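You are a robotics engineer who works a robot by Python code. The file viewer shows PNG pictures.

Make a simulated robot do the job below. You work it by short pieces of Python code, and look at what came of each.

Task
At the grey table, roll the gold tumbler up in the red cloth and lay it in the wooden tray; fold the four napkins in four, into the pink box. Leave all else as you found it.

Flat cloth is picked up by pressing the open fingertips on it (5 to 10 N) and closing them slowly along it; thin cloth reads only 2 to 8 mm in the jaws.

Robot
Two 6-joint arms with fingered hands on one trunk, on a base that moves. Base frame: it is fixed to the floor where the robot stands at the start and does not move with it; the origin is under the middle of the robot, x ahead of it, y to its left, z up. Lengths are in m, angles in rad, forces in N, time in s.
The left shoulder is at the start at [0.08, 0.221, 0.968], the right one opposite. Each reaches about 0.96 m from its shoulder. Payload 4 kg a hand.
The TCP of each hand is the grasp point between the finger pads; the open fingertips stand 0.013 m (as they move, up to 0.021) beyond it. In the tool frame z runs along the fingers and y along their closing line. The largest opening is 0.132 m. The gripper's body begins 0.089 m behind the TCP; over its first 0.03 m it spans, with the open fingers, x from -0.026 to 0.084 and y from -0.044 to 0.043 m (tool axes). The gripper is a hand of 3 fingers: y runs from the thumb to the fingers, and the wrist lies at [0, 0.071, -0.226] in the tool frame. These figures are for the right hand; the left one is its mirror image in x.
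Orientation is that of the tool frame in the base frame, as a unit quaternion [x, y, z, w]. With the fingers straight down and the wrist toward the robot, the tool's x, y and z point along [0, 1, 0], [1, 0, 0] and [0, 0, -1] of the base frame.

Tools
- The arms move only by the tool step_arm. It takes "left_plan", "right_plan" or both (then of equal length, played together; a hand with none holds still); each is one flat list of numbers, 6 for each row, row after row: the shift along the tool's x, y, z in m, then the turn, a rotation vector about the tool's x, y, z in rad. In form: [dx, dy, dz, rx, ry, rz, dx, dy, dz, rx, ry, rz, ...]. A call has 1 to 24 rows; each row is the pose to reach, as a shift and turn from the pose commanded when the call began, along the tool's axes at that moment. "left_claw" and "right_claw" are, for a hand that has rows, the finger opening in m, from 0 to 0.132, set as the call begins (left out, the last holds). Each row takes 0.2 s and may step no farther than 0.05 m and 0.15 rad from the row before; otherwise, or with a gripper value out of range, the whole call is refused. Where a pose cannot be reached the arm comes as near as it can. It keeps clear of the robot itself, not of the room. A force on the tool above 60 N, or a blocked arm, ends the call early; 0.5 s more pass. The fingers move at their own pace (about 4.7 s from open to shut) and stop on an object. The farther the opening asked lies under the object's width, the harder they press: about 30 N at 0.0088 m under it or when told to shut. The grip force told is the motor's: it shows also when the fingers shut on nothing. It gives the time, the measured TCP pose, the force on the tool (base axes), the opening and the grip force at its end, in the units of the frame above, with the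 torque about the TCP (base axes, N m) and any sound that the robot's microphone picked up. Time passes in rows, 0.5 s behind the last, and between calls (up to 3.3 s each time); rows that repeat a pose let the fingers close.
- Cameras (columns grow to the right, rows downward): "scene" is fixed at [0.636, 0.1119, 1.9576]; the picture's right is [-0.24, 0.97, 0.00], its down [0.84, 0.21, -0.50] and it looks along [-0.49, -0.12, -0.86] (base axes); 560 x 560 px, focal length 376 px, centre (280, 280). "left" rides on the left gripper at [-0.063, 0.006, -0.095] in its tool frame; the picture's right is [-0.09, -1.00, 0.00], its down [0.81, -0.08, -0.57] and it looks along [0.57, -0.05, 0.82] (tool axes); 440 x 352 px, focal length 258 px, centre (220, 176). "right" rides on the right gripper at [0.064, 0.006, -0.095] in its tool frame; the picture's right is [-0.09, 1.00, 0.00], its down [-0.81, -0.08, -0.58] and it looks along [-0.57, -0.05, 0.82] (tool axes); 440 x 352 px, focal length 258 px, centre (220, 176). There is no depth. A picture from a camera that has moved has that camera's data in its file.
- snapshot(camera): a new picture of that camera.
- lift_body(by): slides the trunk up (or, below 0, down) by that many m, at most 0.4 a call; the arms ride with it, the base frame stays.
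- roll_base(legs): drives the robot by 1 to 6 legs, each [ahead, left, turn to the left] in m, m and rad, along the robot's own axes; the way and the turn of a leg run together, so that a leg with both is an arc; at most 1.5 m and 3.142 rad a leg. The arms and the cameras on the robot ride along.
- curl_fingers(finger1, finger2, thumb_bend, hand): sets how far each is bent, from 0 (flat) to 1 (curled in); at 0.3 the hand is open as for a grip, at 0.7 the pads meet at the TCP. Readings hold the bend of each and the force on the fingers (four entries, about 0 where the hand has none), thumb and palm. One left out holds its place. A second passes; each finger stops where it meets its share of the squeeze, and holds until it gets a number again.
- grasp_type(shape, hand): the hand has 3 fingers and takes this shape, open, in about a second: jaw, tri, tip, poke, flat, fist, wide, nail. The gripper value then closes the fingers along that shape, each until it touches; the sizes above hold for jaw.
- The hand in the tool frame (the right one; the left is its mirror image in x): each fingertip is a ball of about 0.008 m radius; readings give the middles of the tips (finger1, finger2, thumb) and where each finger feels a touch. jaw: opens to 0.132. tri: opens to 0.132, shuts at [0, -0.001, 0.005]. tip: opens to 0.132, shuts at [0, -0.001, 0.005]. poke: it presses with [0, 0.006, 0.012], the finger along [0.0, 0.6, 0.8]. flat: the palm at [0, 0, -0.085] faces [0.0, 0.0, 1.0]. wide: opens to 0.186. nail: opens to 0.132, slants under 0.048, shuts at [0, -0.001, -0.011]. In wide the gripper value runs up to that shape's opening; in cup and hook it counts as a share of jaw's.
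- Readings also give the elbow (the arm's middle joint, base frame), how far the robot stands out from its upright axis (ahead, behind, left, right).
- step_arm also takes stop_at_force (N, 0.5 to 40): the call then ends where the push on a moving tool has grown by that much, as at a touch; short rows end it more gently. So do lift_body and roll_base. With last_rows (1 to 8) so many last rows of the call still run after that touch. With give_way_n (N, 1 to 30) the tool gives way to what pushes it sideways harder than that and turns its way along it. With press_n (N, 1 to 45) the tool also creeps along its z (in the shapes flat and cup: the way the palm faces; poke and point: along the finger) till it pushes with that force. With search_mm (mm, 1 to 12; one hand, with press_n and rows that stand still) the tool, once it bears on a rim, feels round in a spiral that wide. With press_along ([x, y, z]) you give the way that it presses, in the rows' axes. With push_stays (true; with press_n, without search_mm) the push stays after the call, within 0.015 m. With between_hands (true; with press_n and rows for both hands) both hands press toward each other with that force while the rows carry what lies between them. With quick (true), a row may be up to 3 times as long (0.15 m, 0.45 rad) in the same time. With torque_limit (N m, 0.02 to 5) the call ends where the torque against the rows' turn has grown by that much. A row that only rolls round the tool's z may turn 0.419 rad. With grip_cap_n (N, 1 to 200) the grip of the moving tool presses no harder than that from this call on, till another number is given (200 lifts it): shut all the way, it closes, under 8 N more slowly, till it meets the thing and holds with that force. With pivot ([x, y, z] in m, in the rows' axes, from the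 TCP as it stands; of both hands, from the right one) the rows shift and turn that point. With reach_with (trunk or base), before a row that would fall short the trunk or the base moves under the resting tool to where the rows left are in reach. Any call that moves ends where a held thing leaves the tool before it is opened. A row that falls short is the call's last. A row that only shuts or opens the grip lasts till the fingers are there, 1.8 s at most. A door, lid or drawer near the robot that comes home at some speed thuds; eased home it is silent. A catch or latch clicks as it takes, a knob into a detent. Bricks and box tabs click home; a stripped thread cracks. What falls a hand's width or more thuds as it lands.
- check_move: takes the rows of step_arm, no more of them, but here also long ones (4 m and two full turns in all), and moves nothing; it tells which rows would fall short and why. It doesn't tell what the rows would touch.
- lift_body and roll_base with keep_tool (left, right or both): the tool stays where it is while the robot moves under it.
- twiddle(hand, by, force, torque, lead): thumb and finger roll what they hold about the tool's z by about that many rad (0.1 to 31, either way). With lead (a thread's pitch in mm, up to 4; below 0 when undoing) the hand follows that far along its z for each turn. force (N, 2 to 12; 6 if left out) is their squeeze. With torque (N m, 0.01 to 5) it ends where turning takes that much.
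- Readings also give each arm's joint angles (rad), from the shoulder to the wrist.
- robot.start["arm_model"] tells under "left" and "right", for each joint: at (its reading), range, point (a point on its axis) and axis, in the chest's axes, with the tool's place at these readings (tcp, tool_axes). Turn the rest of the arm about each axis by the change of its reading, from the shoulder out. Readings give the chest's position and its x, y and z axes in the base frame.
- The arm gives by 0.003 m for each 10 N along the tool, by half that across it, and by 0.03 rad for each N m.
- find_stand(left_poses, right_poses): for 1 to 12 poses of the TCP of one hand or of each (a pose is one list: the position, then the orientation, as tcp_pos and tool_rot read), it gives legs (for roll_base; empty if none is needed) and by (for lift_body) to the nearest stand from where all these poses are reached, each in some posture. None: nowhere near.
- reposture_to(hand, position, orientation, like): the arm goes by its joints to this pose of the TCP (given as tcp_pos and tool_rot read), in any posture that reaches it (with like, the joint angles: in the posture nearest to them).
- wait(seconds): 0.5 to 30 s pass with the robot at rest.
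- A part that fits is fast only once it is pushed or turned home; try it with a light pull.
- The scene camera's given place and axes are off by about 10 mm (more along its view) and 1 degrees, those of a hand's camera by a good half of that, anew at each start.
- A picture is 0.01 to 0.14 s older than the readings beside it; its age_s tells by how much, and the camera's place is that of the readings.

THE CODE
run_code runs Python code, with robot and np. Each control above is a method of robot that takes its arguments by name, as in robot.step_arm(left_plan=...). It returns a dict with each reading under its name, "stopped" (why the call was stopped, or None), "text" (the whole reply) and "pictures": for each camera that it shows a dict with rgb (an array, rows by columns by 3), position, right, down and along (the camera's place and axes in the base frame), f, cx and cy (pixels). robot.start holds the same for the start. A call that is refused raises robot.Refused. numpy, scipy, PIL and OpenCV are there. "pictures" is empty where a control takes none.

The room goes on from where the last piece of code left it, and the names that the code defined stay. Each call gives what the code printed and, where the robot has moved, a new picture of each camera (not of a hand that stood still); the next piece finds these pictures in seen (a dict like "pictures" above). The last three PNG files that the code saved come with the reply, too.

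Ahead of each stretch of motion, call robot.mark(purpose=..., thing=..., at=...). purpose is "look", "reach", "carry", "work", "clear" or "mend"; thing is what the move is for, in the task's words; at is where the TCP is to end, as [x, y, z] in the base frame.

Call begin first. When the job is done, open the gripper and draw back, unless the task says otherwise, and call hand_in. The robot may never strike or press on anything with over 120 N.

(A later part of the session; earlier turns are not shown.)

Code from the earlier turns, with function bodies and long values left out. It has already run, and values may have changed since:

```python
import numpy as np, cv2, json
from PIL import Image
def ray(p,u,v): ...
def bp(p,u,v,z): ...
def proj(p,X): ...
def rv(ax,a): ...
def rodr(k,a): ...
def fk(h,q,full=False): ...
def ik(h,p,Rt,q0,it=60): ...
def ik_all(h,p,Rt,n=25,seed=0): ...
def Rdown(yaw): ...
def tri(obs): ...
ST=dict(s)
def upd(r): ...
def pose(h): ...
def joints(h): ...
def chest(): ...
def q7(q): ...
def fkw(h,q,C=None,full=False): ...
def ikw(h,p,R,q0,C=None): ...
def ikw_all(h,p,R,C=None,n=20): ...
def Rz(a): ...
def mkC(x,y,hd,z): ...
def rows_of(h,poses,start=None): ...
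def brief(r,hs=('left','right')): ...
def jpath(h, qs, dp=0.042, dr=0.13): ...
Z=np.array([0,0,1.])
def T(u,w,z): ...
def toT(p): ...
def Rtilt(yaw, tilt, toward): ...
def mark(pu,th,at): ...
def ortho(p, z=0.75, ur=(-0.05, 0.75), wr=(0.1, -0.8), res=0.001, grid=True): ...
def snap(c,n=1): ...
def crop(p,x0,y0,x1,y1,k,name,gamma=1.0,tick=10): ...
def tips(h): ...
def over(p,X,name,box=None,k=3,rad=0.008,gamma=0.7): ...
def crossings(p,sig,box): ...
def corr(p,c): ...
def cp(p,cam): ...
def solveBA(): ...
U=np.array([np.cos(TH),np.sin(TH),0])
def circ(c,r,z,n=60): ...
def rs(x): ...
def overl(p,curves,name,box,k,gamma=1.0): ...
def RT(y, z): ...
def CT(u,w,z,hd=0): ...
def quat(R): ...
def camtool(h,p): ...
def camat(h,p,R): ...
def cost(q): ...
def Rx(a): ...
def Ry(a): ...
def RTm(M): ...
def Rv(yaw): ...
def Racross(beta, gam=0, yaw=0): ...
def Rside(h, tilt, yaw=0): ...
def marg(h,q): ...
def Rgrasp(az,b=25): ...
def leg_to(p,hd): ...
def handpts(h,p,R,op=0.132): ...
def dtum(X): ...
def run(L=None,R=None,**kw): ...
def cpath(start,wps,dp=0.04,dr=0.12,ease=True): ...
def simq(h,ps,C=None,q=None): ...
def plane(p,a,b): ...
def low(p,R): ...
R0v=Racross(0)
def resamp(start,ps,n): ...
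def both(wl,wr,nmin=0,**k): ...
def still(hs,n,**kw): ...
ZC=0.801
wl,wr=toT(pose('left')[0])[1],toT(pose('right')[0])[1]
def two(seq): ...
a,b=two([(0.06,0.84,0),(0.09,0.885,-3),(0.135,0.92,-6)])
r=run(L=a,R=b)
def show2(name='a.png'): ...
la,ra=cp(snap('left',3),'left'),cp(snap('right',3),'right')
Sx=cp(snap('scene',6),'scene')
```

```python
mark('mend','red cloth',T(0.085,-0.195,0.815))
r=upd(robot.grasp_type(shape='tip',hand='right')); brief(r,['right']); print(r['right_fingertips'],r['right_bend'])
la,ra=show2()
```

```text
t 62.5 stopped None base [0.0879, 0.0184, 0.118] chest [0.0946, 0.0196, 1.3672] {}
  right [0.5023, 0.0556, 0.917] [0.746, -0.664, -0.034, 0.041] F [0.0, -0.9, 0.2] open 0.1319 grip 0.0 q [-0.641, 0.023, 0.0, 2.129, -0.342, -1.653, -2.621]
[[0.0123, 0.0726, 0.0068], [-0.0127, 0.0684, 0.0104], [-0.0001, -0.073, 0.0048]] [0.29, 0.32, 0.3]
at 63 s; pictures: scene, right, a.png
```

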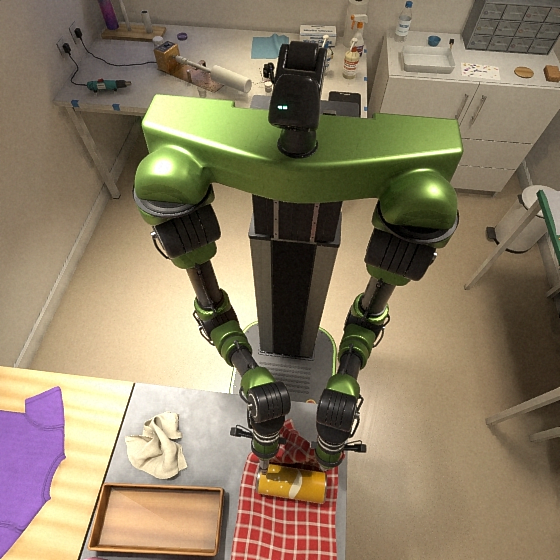

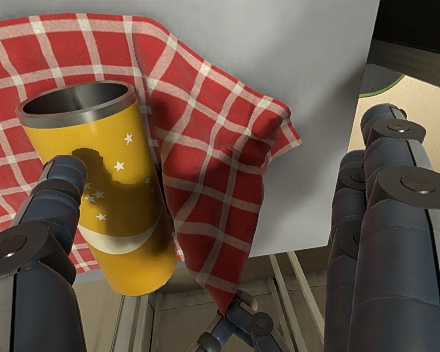

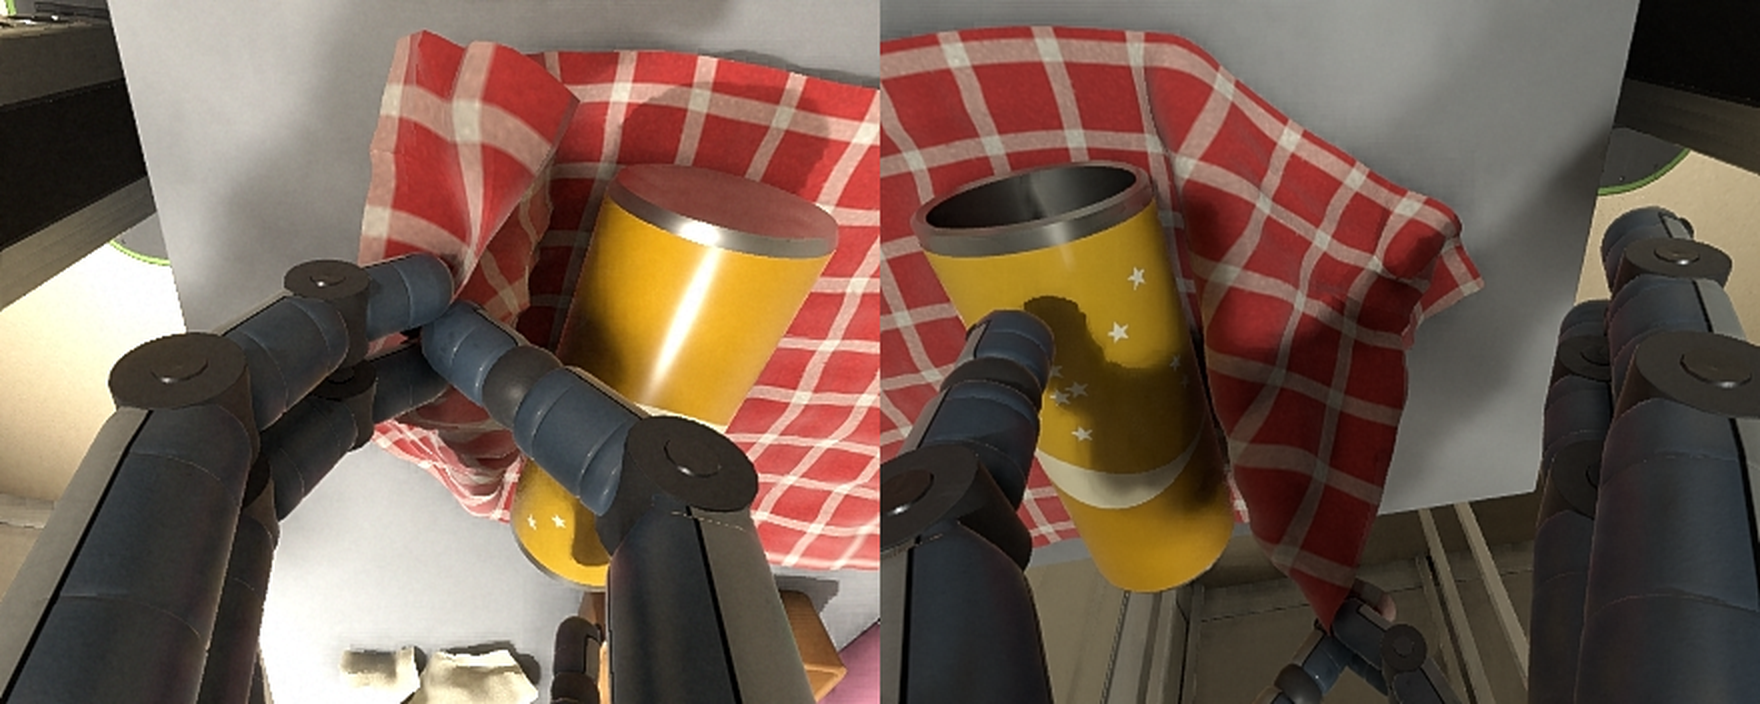

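```python
r=robot.snapshot(camera='right'); print(r['text'])
ra=cp(snap('right',4),'right'); Sx=cp(snap('scene',6),'scene')
crop(ra,170,50,320,230,6,'a.png',0.75); crop(Sx,270,410,320,470,18,'b.png',0.7)
Image.fromarray(ortho(ra,0.806,ur=(0.0,0.24),wr=(-0.05,-0.34),res=0.0003)).save('c.png')
```

```text
taken
at 63 s; pictures: a.png, b.png, c.png
```

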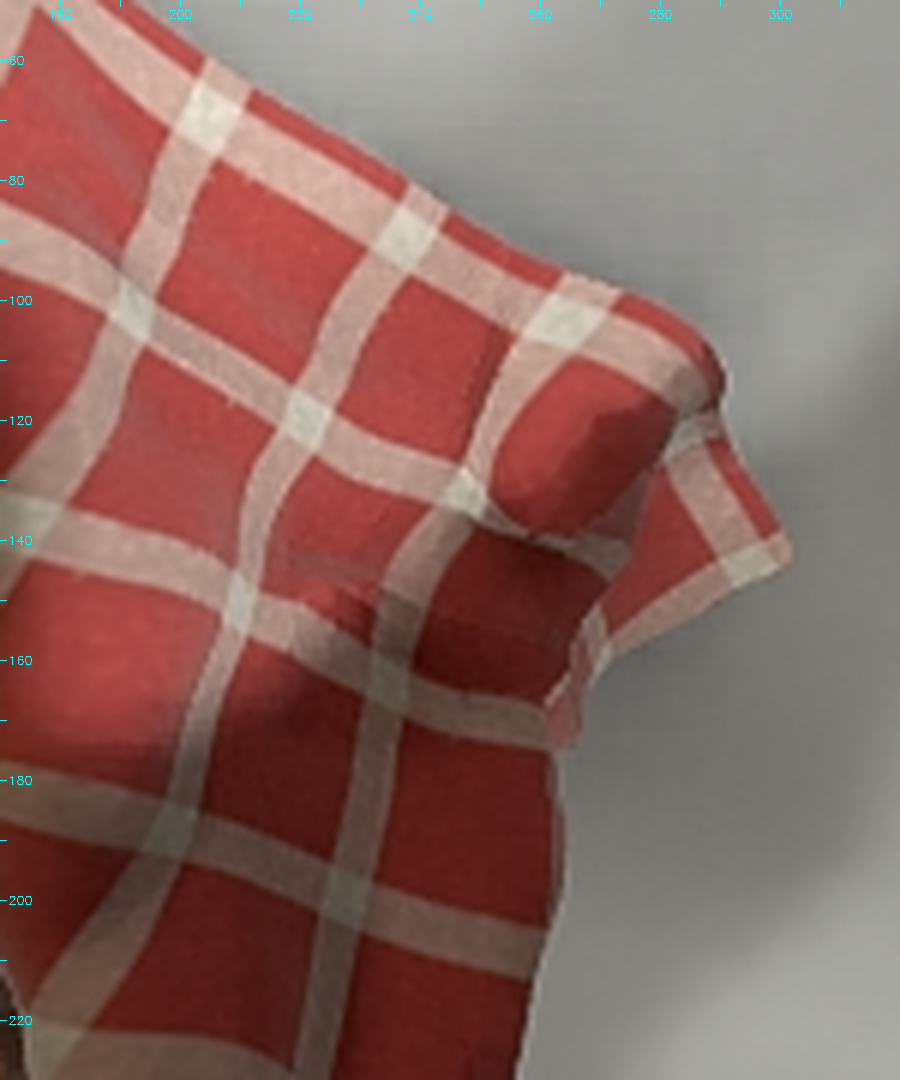

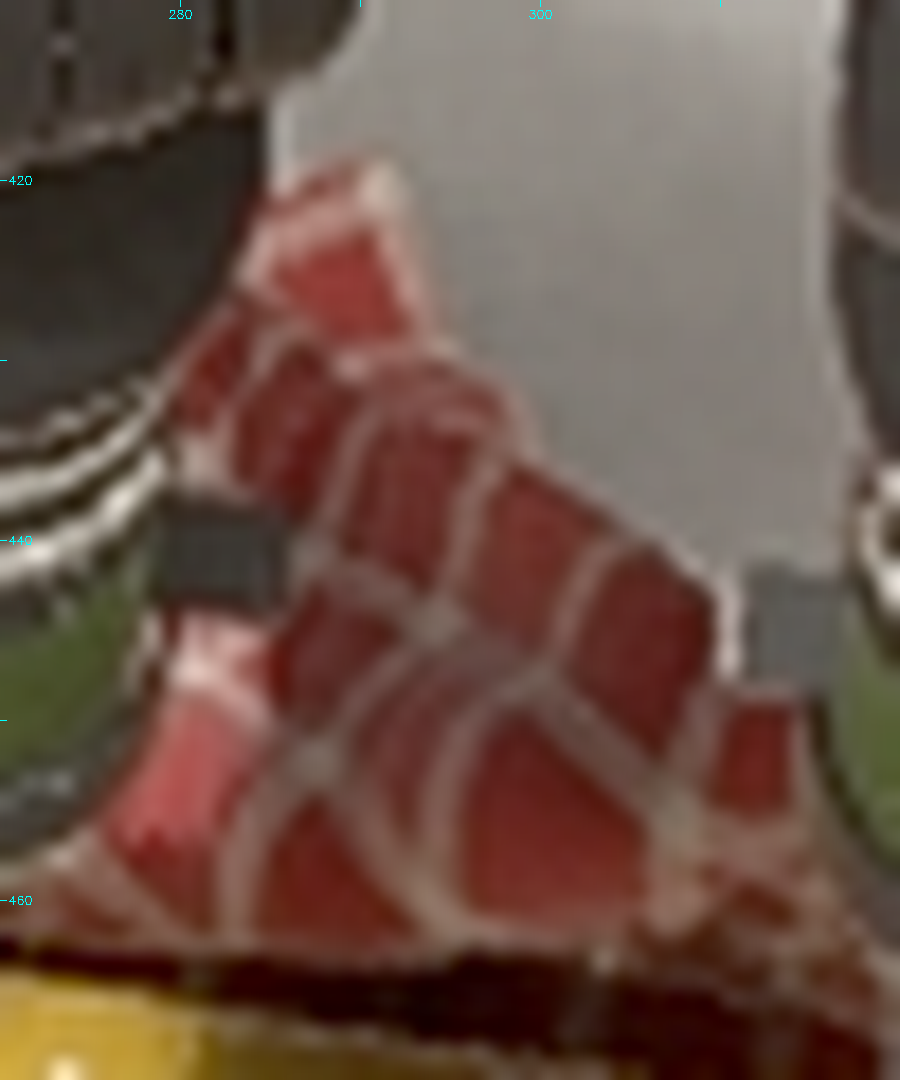

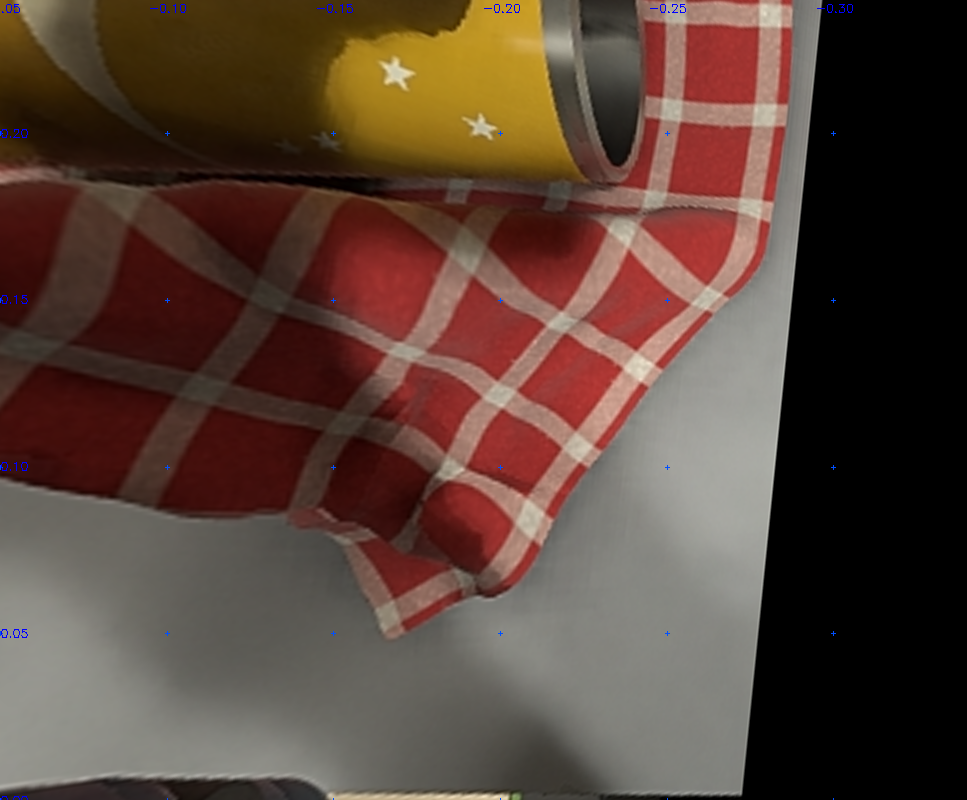

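```python
for a,b in [((295,145.5),(291.3,420.5)),((248,133),(287.5,440.5)),((235,164),(294,444.5)),((227,200),(299.5,447.5)),((210,151),(287.5,452)),((264,104),(281,435.5)),((265,173),(298.5,434))]:
    X,e=tri([(ra,*a),(Sx,*b)]); print(a,toT(X),e)
```

```text
(295, 145.5) [ 0.056  -0.1668  0.8093] [[0.3, -0.2], [0.0, 0.1]]
(248, 133) [ 0.101  -0.1723  0.7819] [[-6.4, 0.8], [0.1, -2.3]]
(235, 164) [ 0.1156 -0.1524  0.8032] [[-3.4, 0.0], [0.2, -1.2]]
(227, 200) [ 0.1276 -0.1374  0.8369] [[-2.2, -0.1], [0.1, -0.7]]
(210, 151) [ 0.1374 -0.1683  0.7989] [[-3.1, -0.4], [0.3, -1.1]]
(264, 104) [ 0.0855 -0.1946  0.7727] [[-9.3, 2.7], [-0.4, -3.3]]
(265, 173) [ 0.0881 -0.143   0.8126] [[-2.9, 0.4], [-0.0, -1.1]]
at 63 s; pictures: none, as the robot has not moved
```

```python
pr_=T(0.092,-0.187,ZC+0.03)
b=cpath(pose('right'),[(T(0.1,-0.205,0.885),Racross(0,-2)),(pr_,R0v)],dp=0.008)
print(simq('right',b))
r=run(R=b,right_claw=0.044,grip_cap_n=10); print(r['right_fingertips'],r['right_bend'],r['left_grasp_force'])
la,ra=show2()
```

```text
n 15 err 0.0000 margin 0.37 maxdq 0.02 qend [-0.85 -0.12  1.99 -0.51 -1.39 -2.32]
t 66.0 stopped None base [0.0879, 0.0184, 0.118] chest [0.0943, 0.0195, 1.3672] {}
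  right [0.4546, 0.0886, 0.8311] [0.747, -0.665, -0.002, 0.0] F [0.0, -0.5, 0.4] open 0.0437 grip 0.0 q [-0.853, -0.124, 0.0, 2.0, -0.51, -1.398, -2.323]
[[0.0122, 0.0295, 0.0048], [-0.0125, 0.0297, 0.0051], [-0.0007, -0.0314, 0.0048]] [0.57, 0.56, 0.57] 29.3
at 66 s; pictures: scene, right, a.png
```

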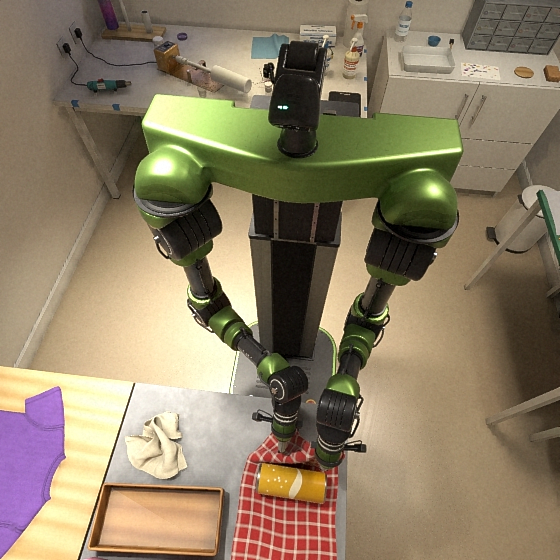

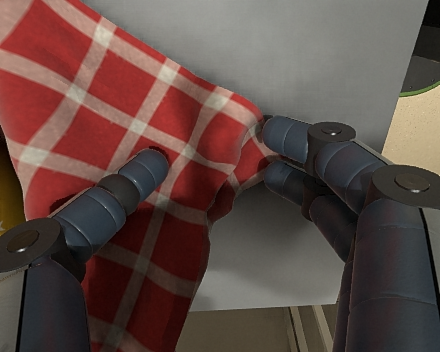

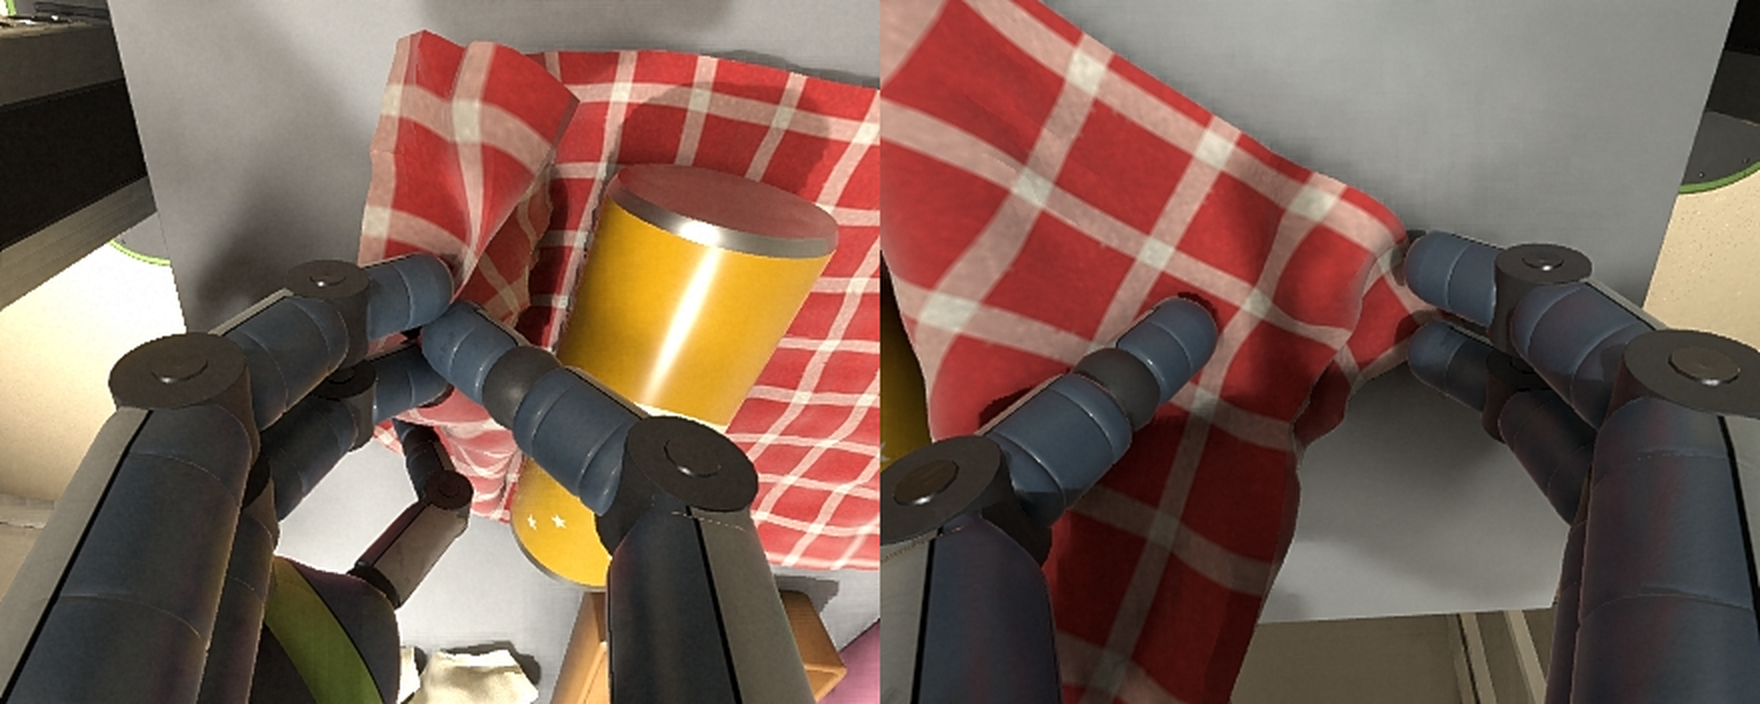

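```python
pr_=T(0.095,-0.186,ZC+0.017)
r=run(R=[(pr_+Z*0.006,R0v),(pr_,R0v),(pr_,R0v),(pr_,R0v)],press_n=7)
print(toT(tips('right')))
r=still(['right'],8,press_n=7,right_claw=0.0,grip_cap_n=10); print(r['right_fingertips'],r['right_bend'],r['left_grasp_force'])
la,ra=show2()
```

```text
t 67.5 stopped None base [0.0878, 0.0183, 0.118] chest [0.0934, 0.019, 1.3673] {}
  right [0.4588, 0.09, 0.814] [0.747, -0.665, -0.002, 0.0] F [-1.2, -2.4, 12.0] open 0.0448 grip 0.1 q [-0.845, -0.12, 0.0, 1.946, -0.511, -1.347, -2.306]
[[ 0.0662 -0.1982  0.8092]
 [ 0.0659 -0.1735  0.809 ]
 [ 0.127  -0.1852  0.8091]]
t 71.8 stopped None base [0.0879, 0.0184, 0.118] chest [0.0938, 0.0192, 1.3672] {}
  right [0.4588, 0.0904, 0.8147] [0.747, -0.665, 0.001, 0.001] F [-0.3, -1.5, 6.6] open 0.0 grip 9.9 q [-0.85, -0.119, 0.0, 1.946, -0.518, -1.353, -2.306]
[[0.0131, 0.0032, 0.0055], [-0.0119, 0.0048, 0.0052], [0.0001, -0.0081, 0.0039]] [0.72, 0.71, 0.7] 29.6
at 72 s; pictures: scene, right, a.png
```

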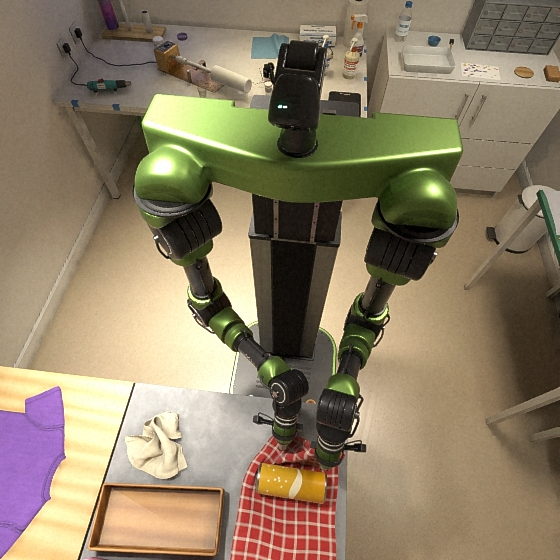

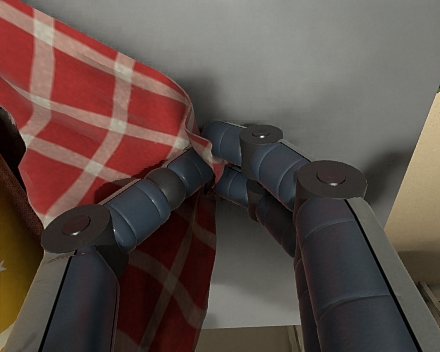

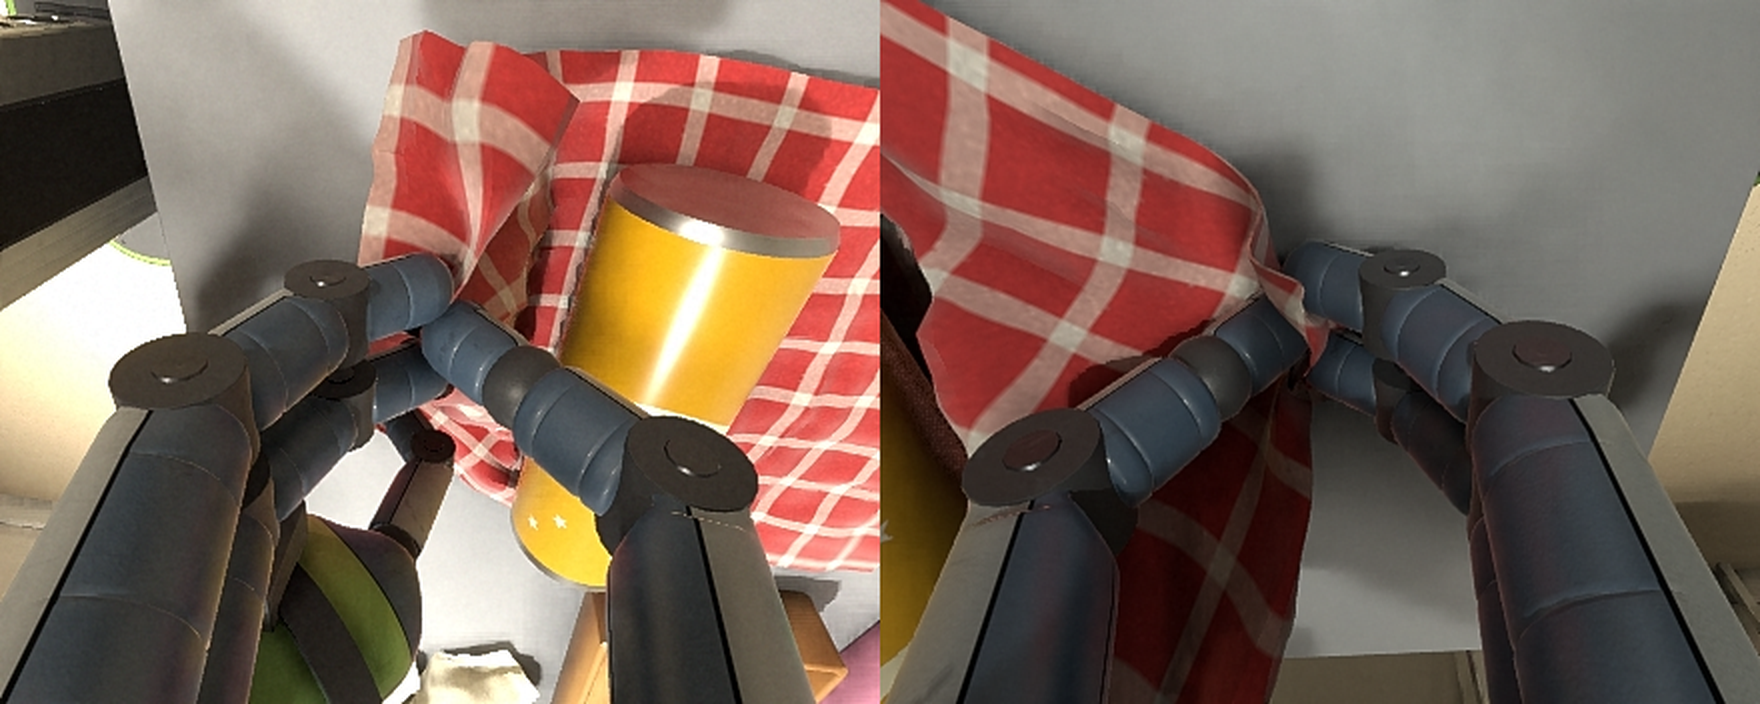

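```python
mark('mend','red cloth',T(0.14,-0.228,0.91))
b=cpath(pose('right'),[(T(0.097,-0.195,0.84),R0v),(T(0.115,-0.218,0.885),Racross(0,-3)),(T(0.14,-0.228,0.91),Racross(0,-6))],dp=0.014)
r=run(R=b); print(r['right_fingertips'],r['left_grasp_force'])
la,ra=show2(); Sx=cp(snap('scene',2),'scene'); Image.fromarray(ortho(Sx,0.836,ur=(-0.03,0.45),wr=(0.05,-0.4),res=0.0005)).save('b.png')
```

```text
t 74.1 stopped None base [0.0879, 0.0184, 0.118] chest [0.0947, 0.0196, 1.3672] {}
  right [0.5065, 0.0523, 0.9068] [0.746, -0.664, -0.035, 0.041] F [0.4, -0.7, 0.3] open 0.0 grip 9.9 q [-0.625, 0.012, 0.0, 2.108, -0.333, -1.62, -2.621]
[[0.0131, 0.0032, 0.0055], [-0.0122, 0.0039, 0.0052], [0.0001, -0.0081, 0.0039]] 30.1
at 74 s; pictures: scene, right, a.png, b.png
```

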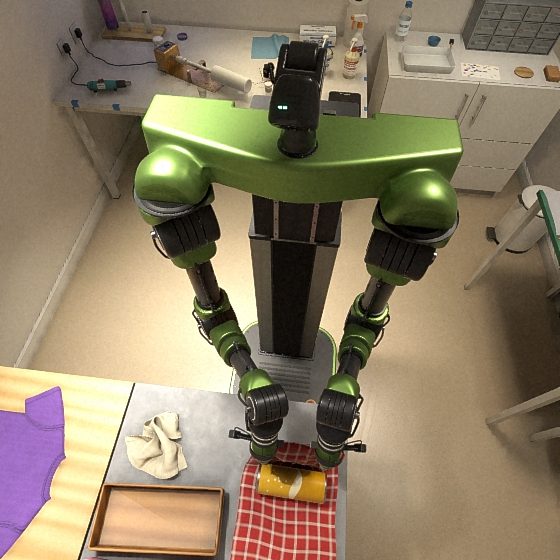

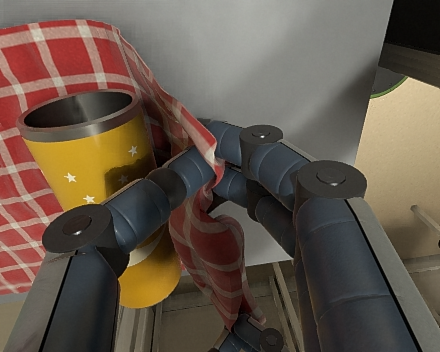

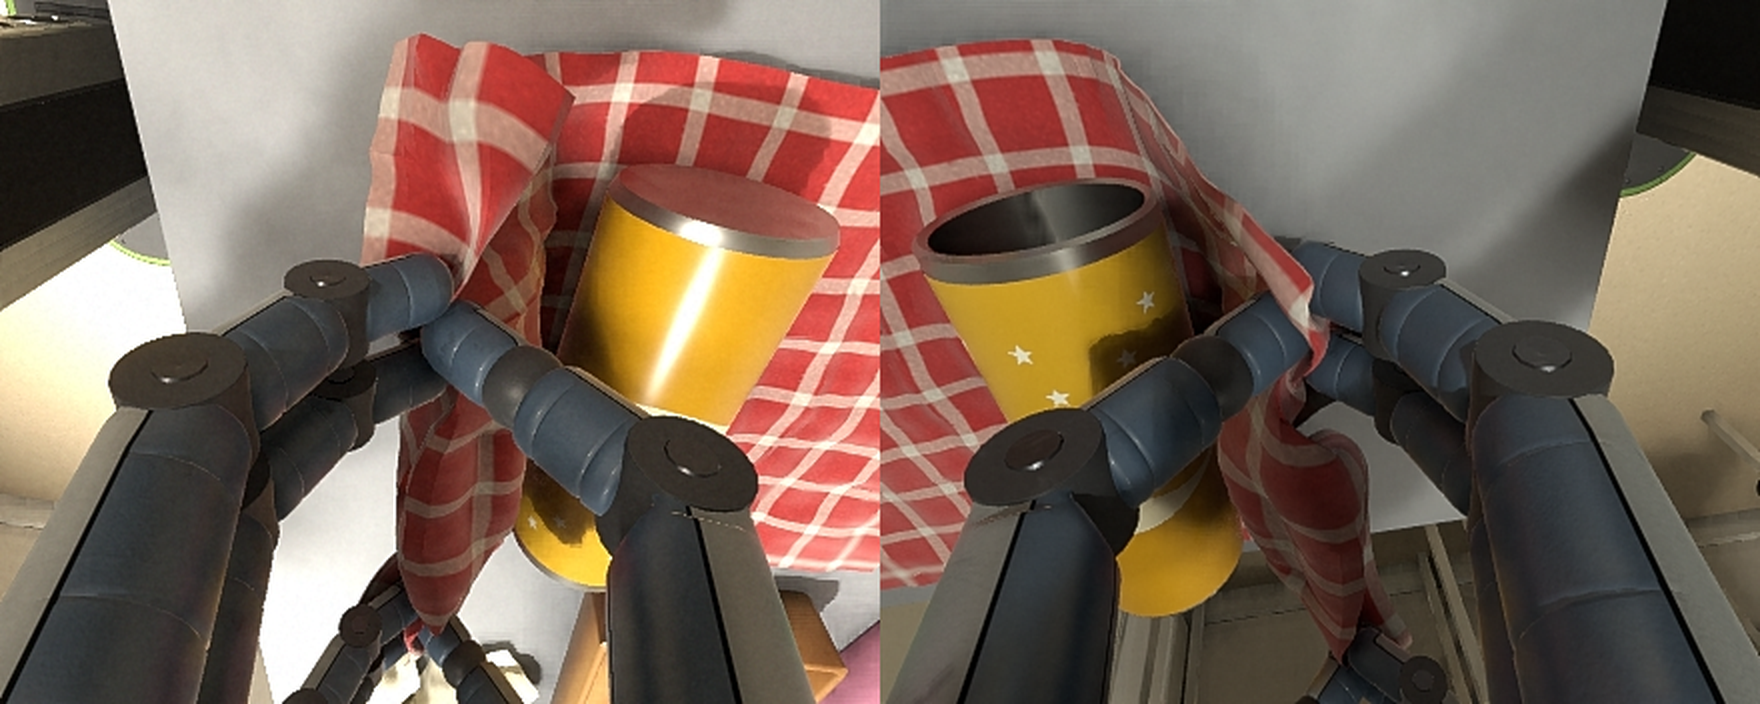

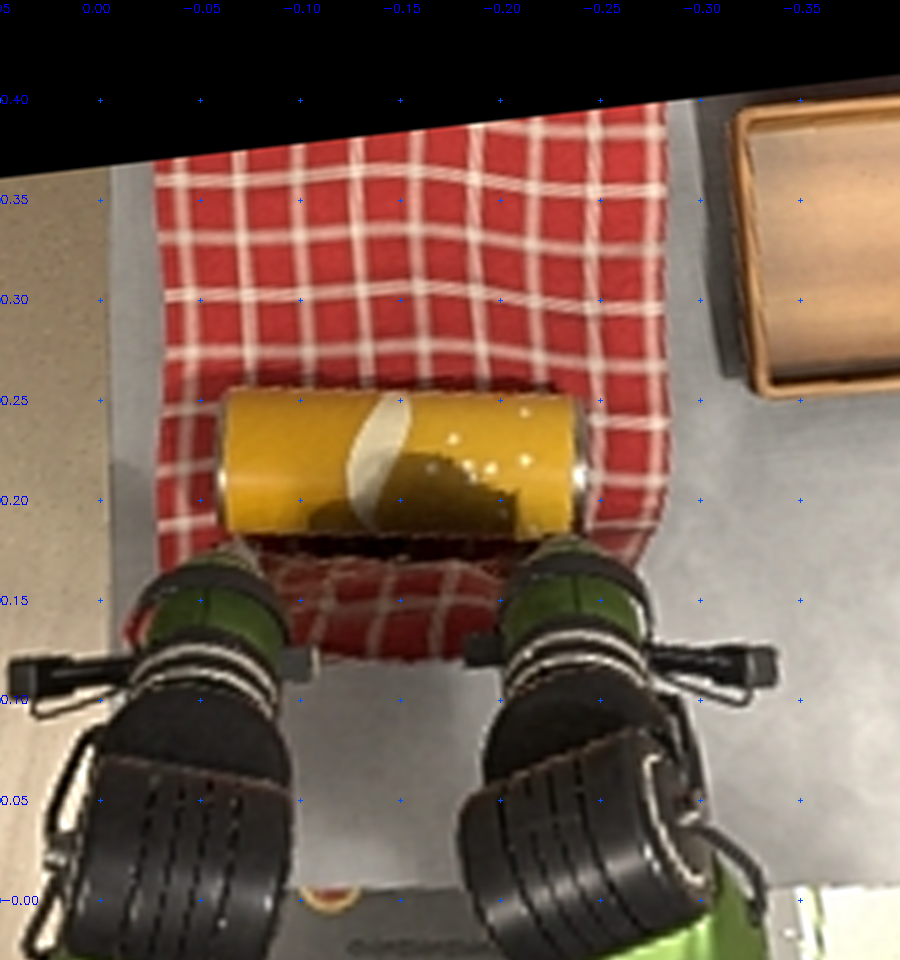

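```python
seq=[(0.19,0.93,-10),(0.24,0.917,-15),(0.28,0.885,-19),(0.305,0.852,-22)]
a,b=both([(T(u,-0.076,z),Racross(0,g,6)) for u,z,g in seq],[(T(u-0.002,-0.24,z-0.002),Racross(0,g)) for u,z,g in seq],dp=0.016)
print(simq('left',a),simq('right',b))
mark('work','red cloth',T(0.305,-0.155,0.852))
r=run(L=a,R=b); print(r['left_fingertips'],r['right_fingertips'])
la,ra=show2(); Sx=cp(snap('scene',2),'scene'); Image.fromarray(ortho(Sx,0.836,ur=(-0.03,0.45),wr=(0.05,-0.4),res=0.0005)).save('b.png')
```

```text
n 14 err 0.0000 margin 0.11 maxdq 0.08 qend [-0.15  0.41  1.41 -0.08 -1.52 -2.89] n 14 err 0.0000 margin 0.22 maxdq 0.08 qend [-0.36  0.49  1.27 -0.11 -1.47 -2.79]
t 77.5 stopped None base [0.0879, 0.0184, 0.118] chest [0.0967, 0.0198, 1.3673] {}
  left [0.654, 0.2237, 0.8513] [0.765, -0.613, -0.122, 0.151] F [0.6, -1.1, 0.8] open 0.0 grip 29.5 q [-0.152, 0.408, 0.0, 1.419, -0.079, -1.529, -2.892]
  right [0.6719, 0.0601, 0.8516] [0.732, -0.655, -0.125, 0.139] F [1.3, -0.9, 2.1] open 0.0 grip 10.2 q [-0.363, 0.483, 0.0, 1.306, -0.113, -1.484, -2.784]
[[-0.0121, 0.0045, 0.0043], [0.0122, 0.0024, 0.0042], [0.0005, -0.0073, 0.0023]] [[0.0131, 0.0032, 0.0055], [-0.0122, 0.0039, 0.0052], [0.0001, -0.0081, 0.0039]]
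at 78 s; pictures: scene, right, left, a.png, b.png
```

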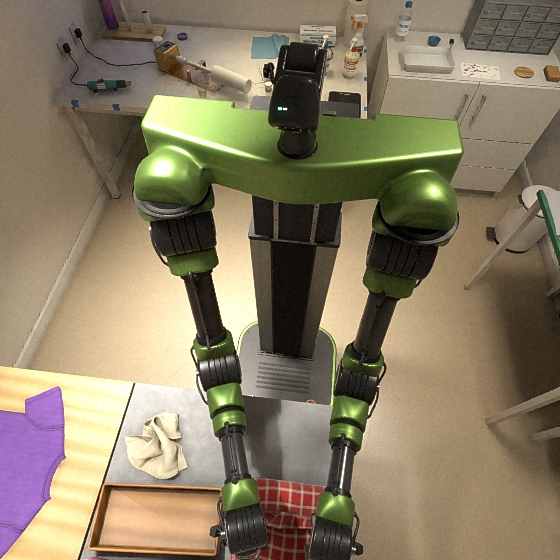

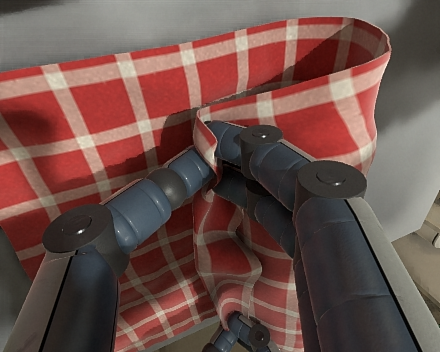

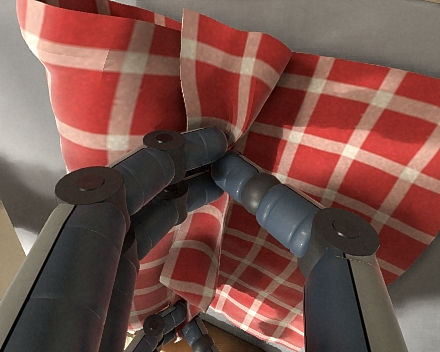

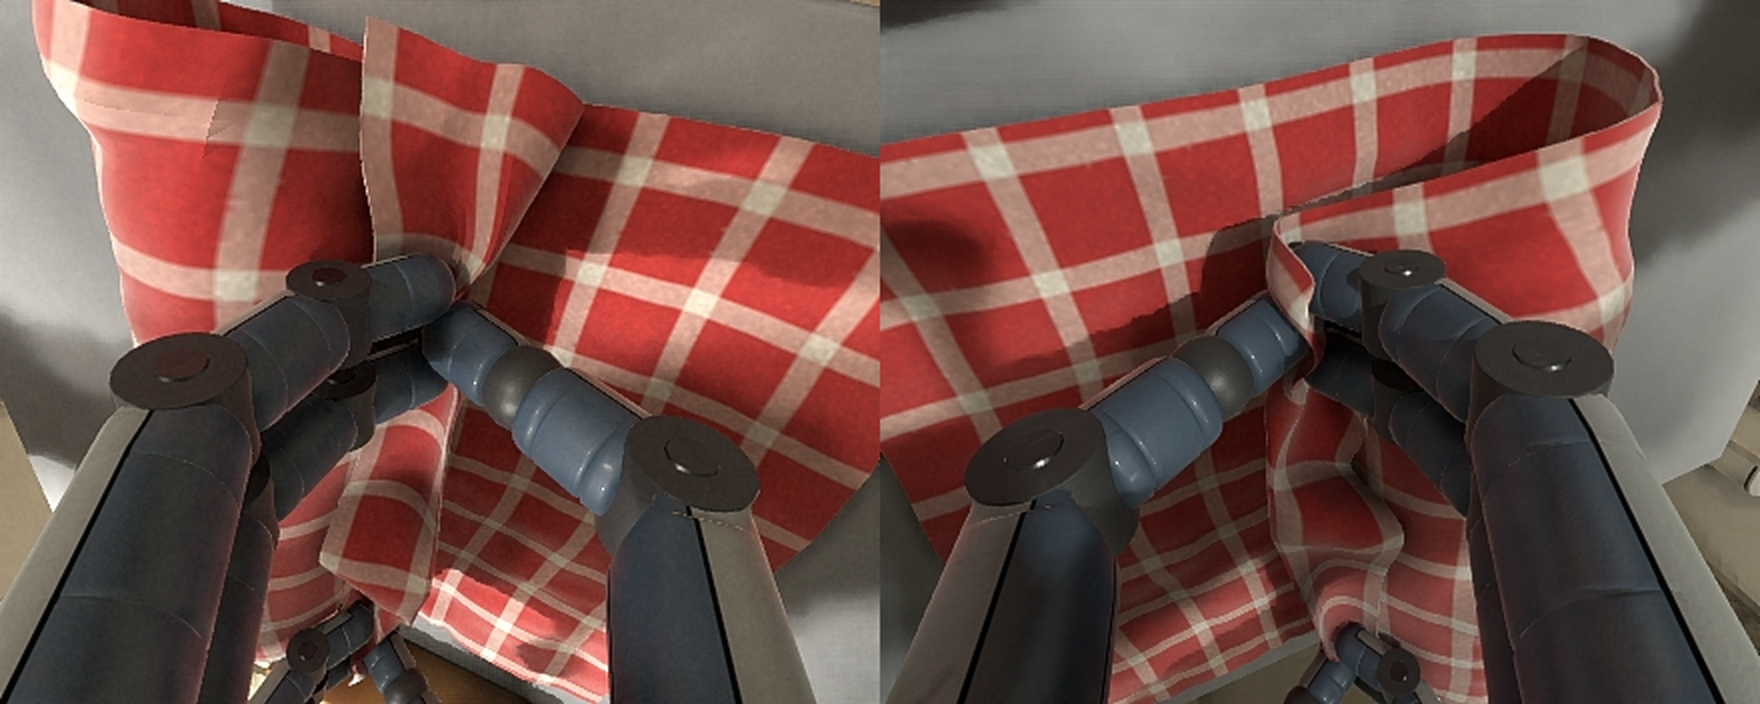

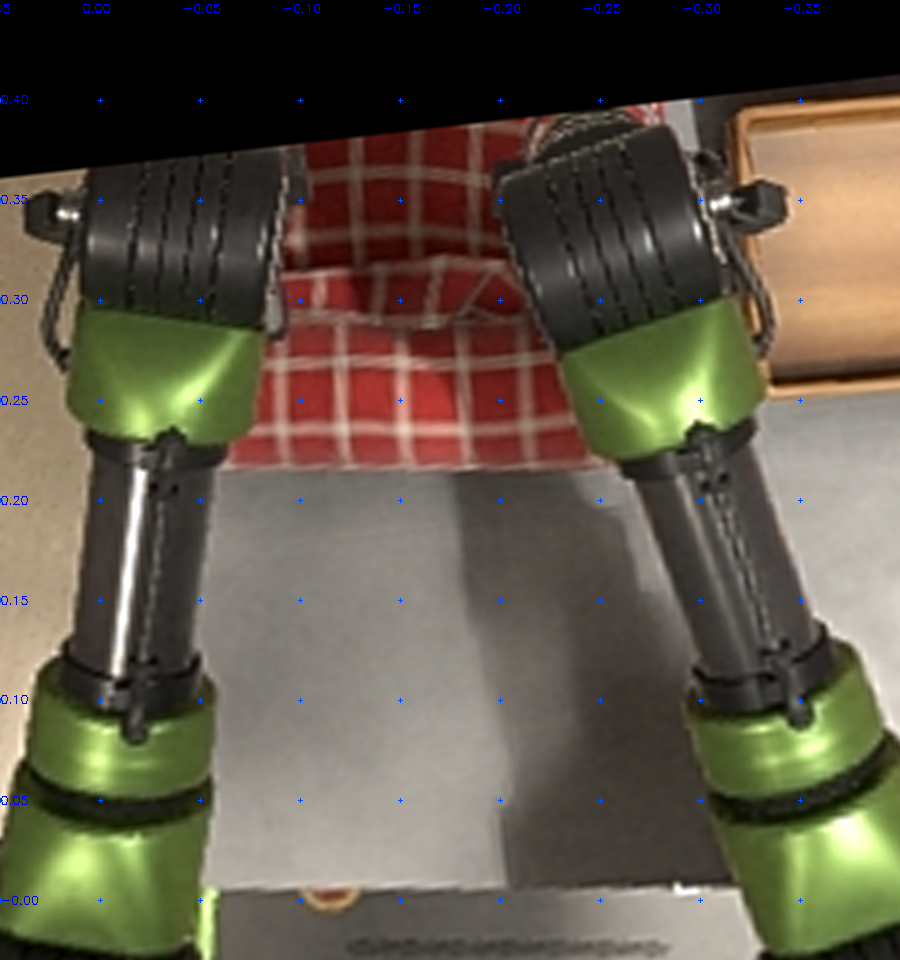

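```python
mark('clear','red cloth',T(0.21,-0.152,0.905))
pL,RL=pose('left'); pR,RR=pose('right')
dv=RL[:,1]*0+U*0.017+Z*0.006
a=[(pL+dv*t,RL) for t in np.linspace(0,1,7)[1:]]; b=[(pR+dv*t,RR) for t in np.linspace(0,1,7)[1:]]
r=run(L=a,R=b,left_claw=0.04,right_claw=0.04)
seq=[(0.335,0.895,-14),(0.29,0.925,-5),(0.215,0.91,0)]
a,b=both([(T(u,w,z),Racross(0,g,y)) for (u,z,g),w,y in zip(seq,(-0.078,-0.085,-0.09),(6,4,2))],[(T(u,w,z),Racross(0,g)) for (u,z,g),w in zip(seq,(-0.238,-0.225,-0.214))],dp=0.025)
print(simq('left',a),simq('right',b))
r=run(L=a,R=b)
la,ra=show2(); Sx=cp(snap('scene',2),'scene'); Image.fromarray(ortho(Sx,0.836,ur=(-0.03,0.45),wr=(0.05,-0.4),res=0.0005)).save('b.png')
```

```text
t 79.3 stopped None base [0.0879, 0.0184, 0.118] chest [0.097, 0.0199, 1.3672] {}
  left [0.6705, 0.2253, 0.8564] [0.766, -0.613, -0.122, 0.151] F [-0.2, -0.3, -0.4] open 0.0406 grip 0.0 q [-0.148, 0.457, 0.0, 1.36, -0.079, -1.517, -2.894]
  right [0.6889, 0.0616, 0.8564] [0.732, -0.655, -0.125, 0.138] F [1.0, -1.0, -0.1] open 0.0395 grip 0.1 q [-0.353, 0.531, 0.0, 1.241, -0.11, -1.466, -2.793]
n 8 err 0.0000 margin 0.10 maxdq 0.14 qend [-0.28  0.01  2.11 -0.2  -1.44 -2.87] n 8 err 0.0000 margin 0.21 maxdq 0.14 qend [-0.58  0.14  1.95 -0.36 -1.48 -2.64]
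t 81.6 stopped None base [0.0879, 0.0184, 0.118] chest [0.0954, 0.0197, 1.3672] {}
  left [0.5665, 0.1993, 0.9104] [0.758, -0.653, 0.001, 0.001] F [1.0, 0.3, -0.1] open 0.0406 grip 0.0 q [-0.281, 0.005, 0.0, 2.11, -0.201, -1.442, -2.869]
  right [0.5812, 0.0757, 0.9106] [0.746, -0.666, -0.003, 0.002] F [0.3, -0.4, 0.2] open 0.0395 grip 0.0 q [-0.576, 0.14, 0.0, 1.95, -0.356, -1.485, -2.644]
at 82 s; pictures: scene, right, left, a.png, b.png
```

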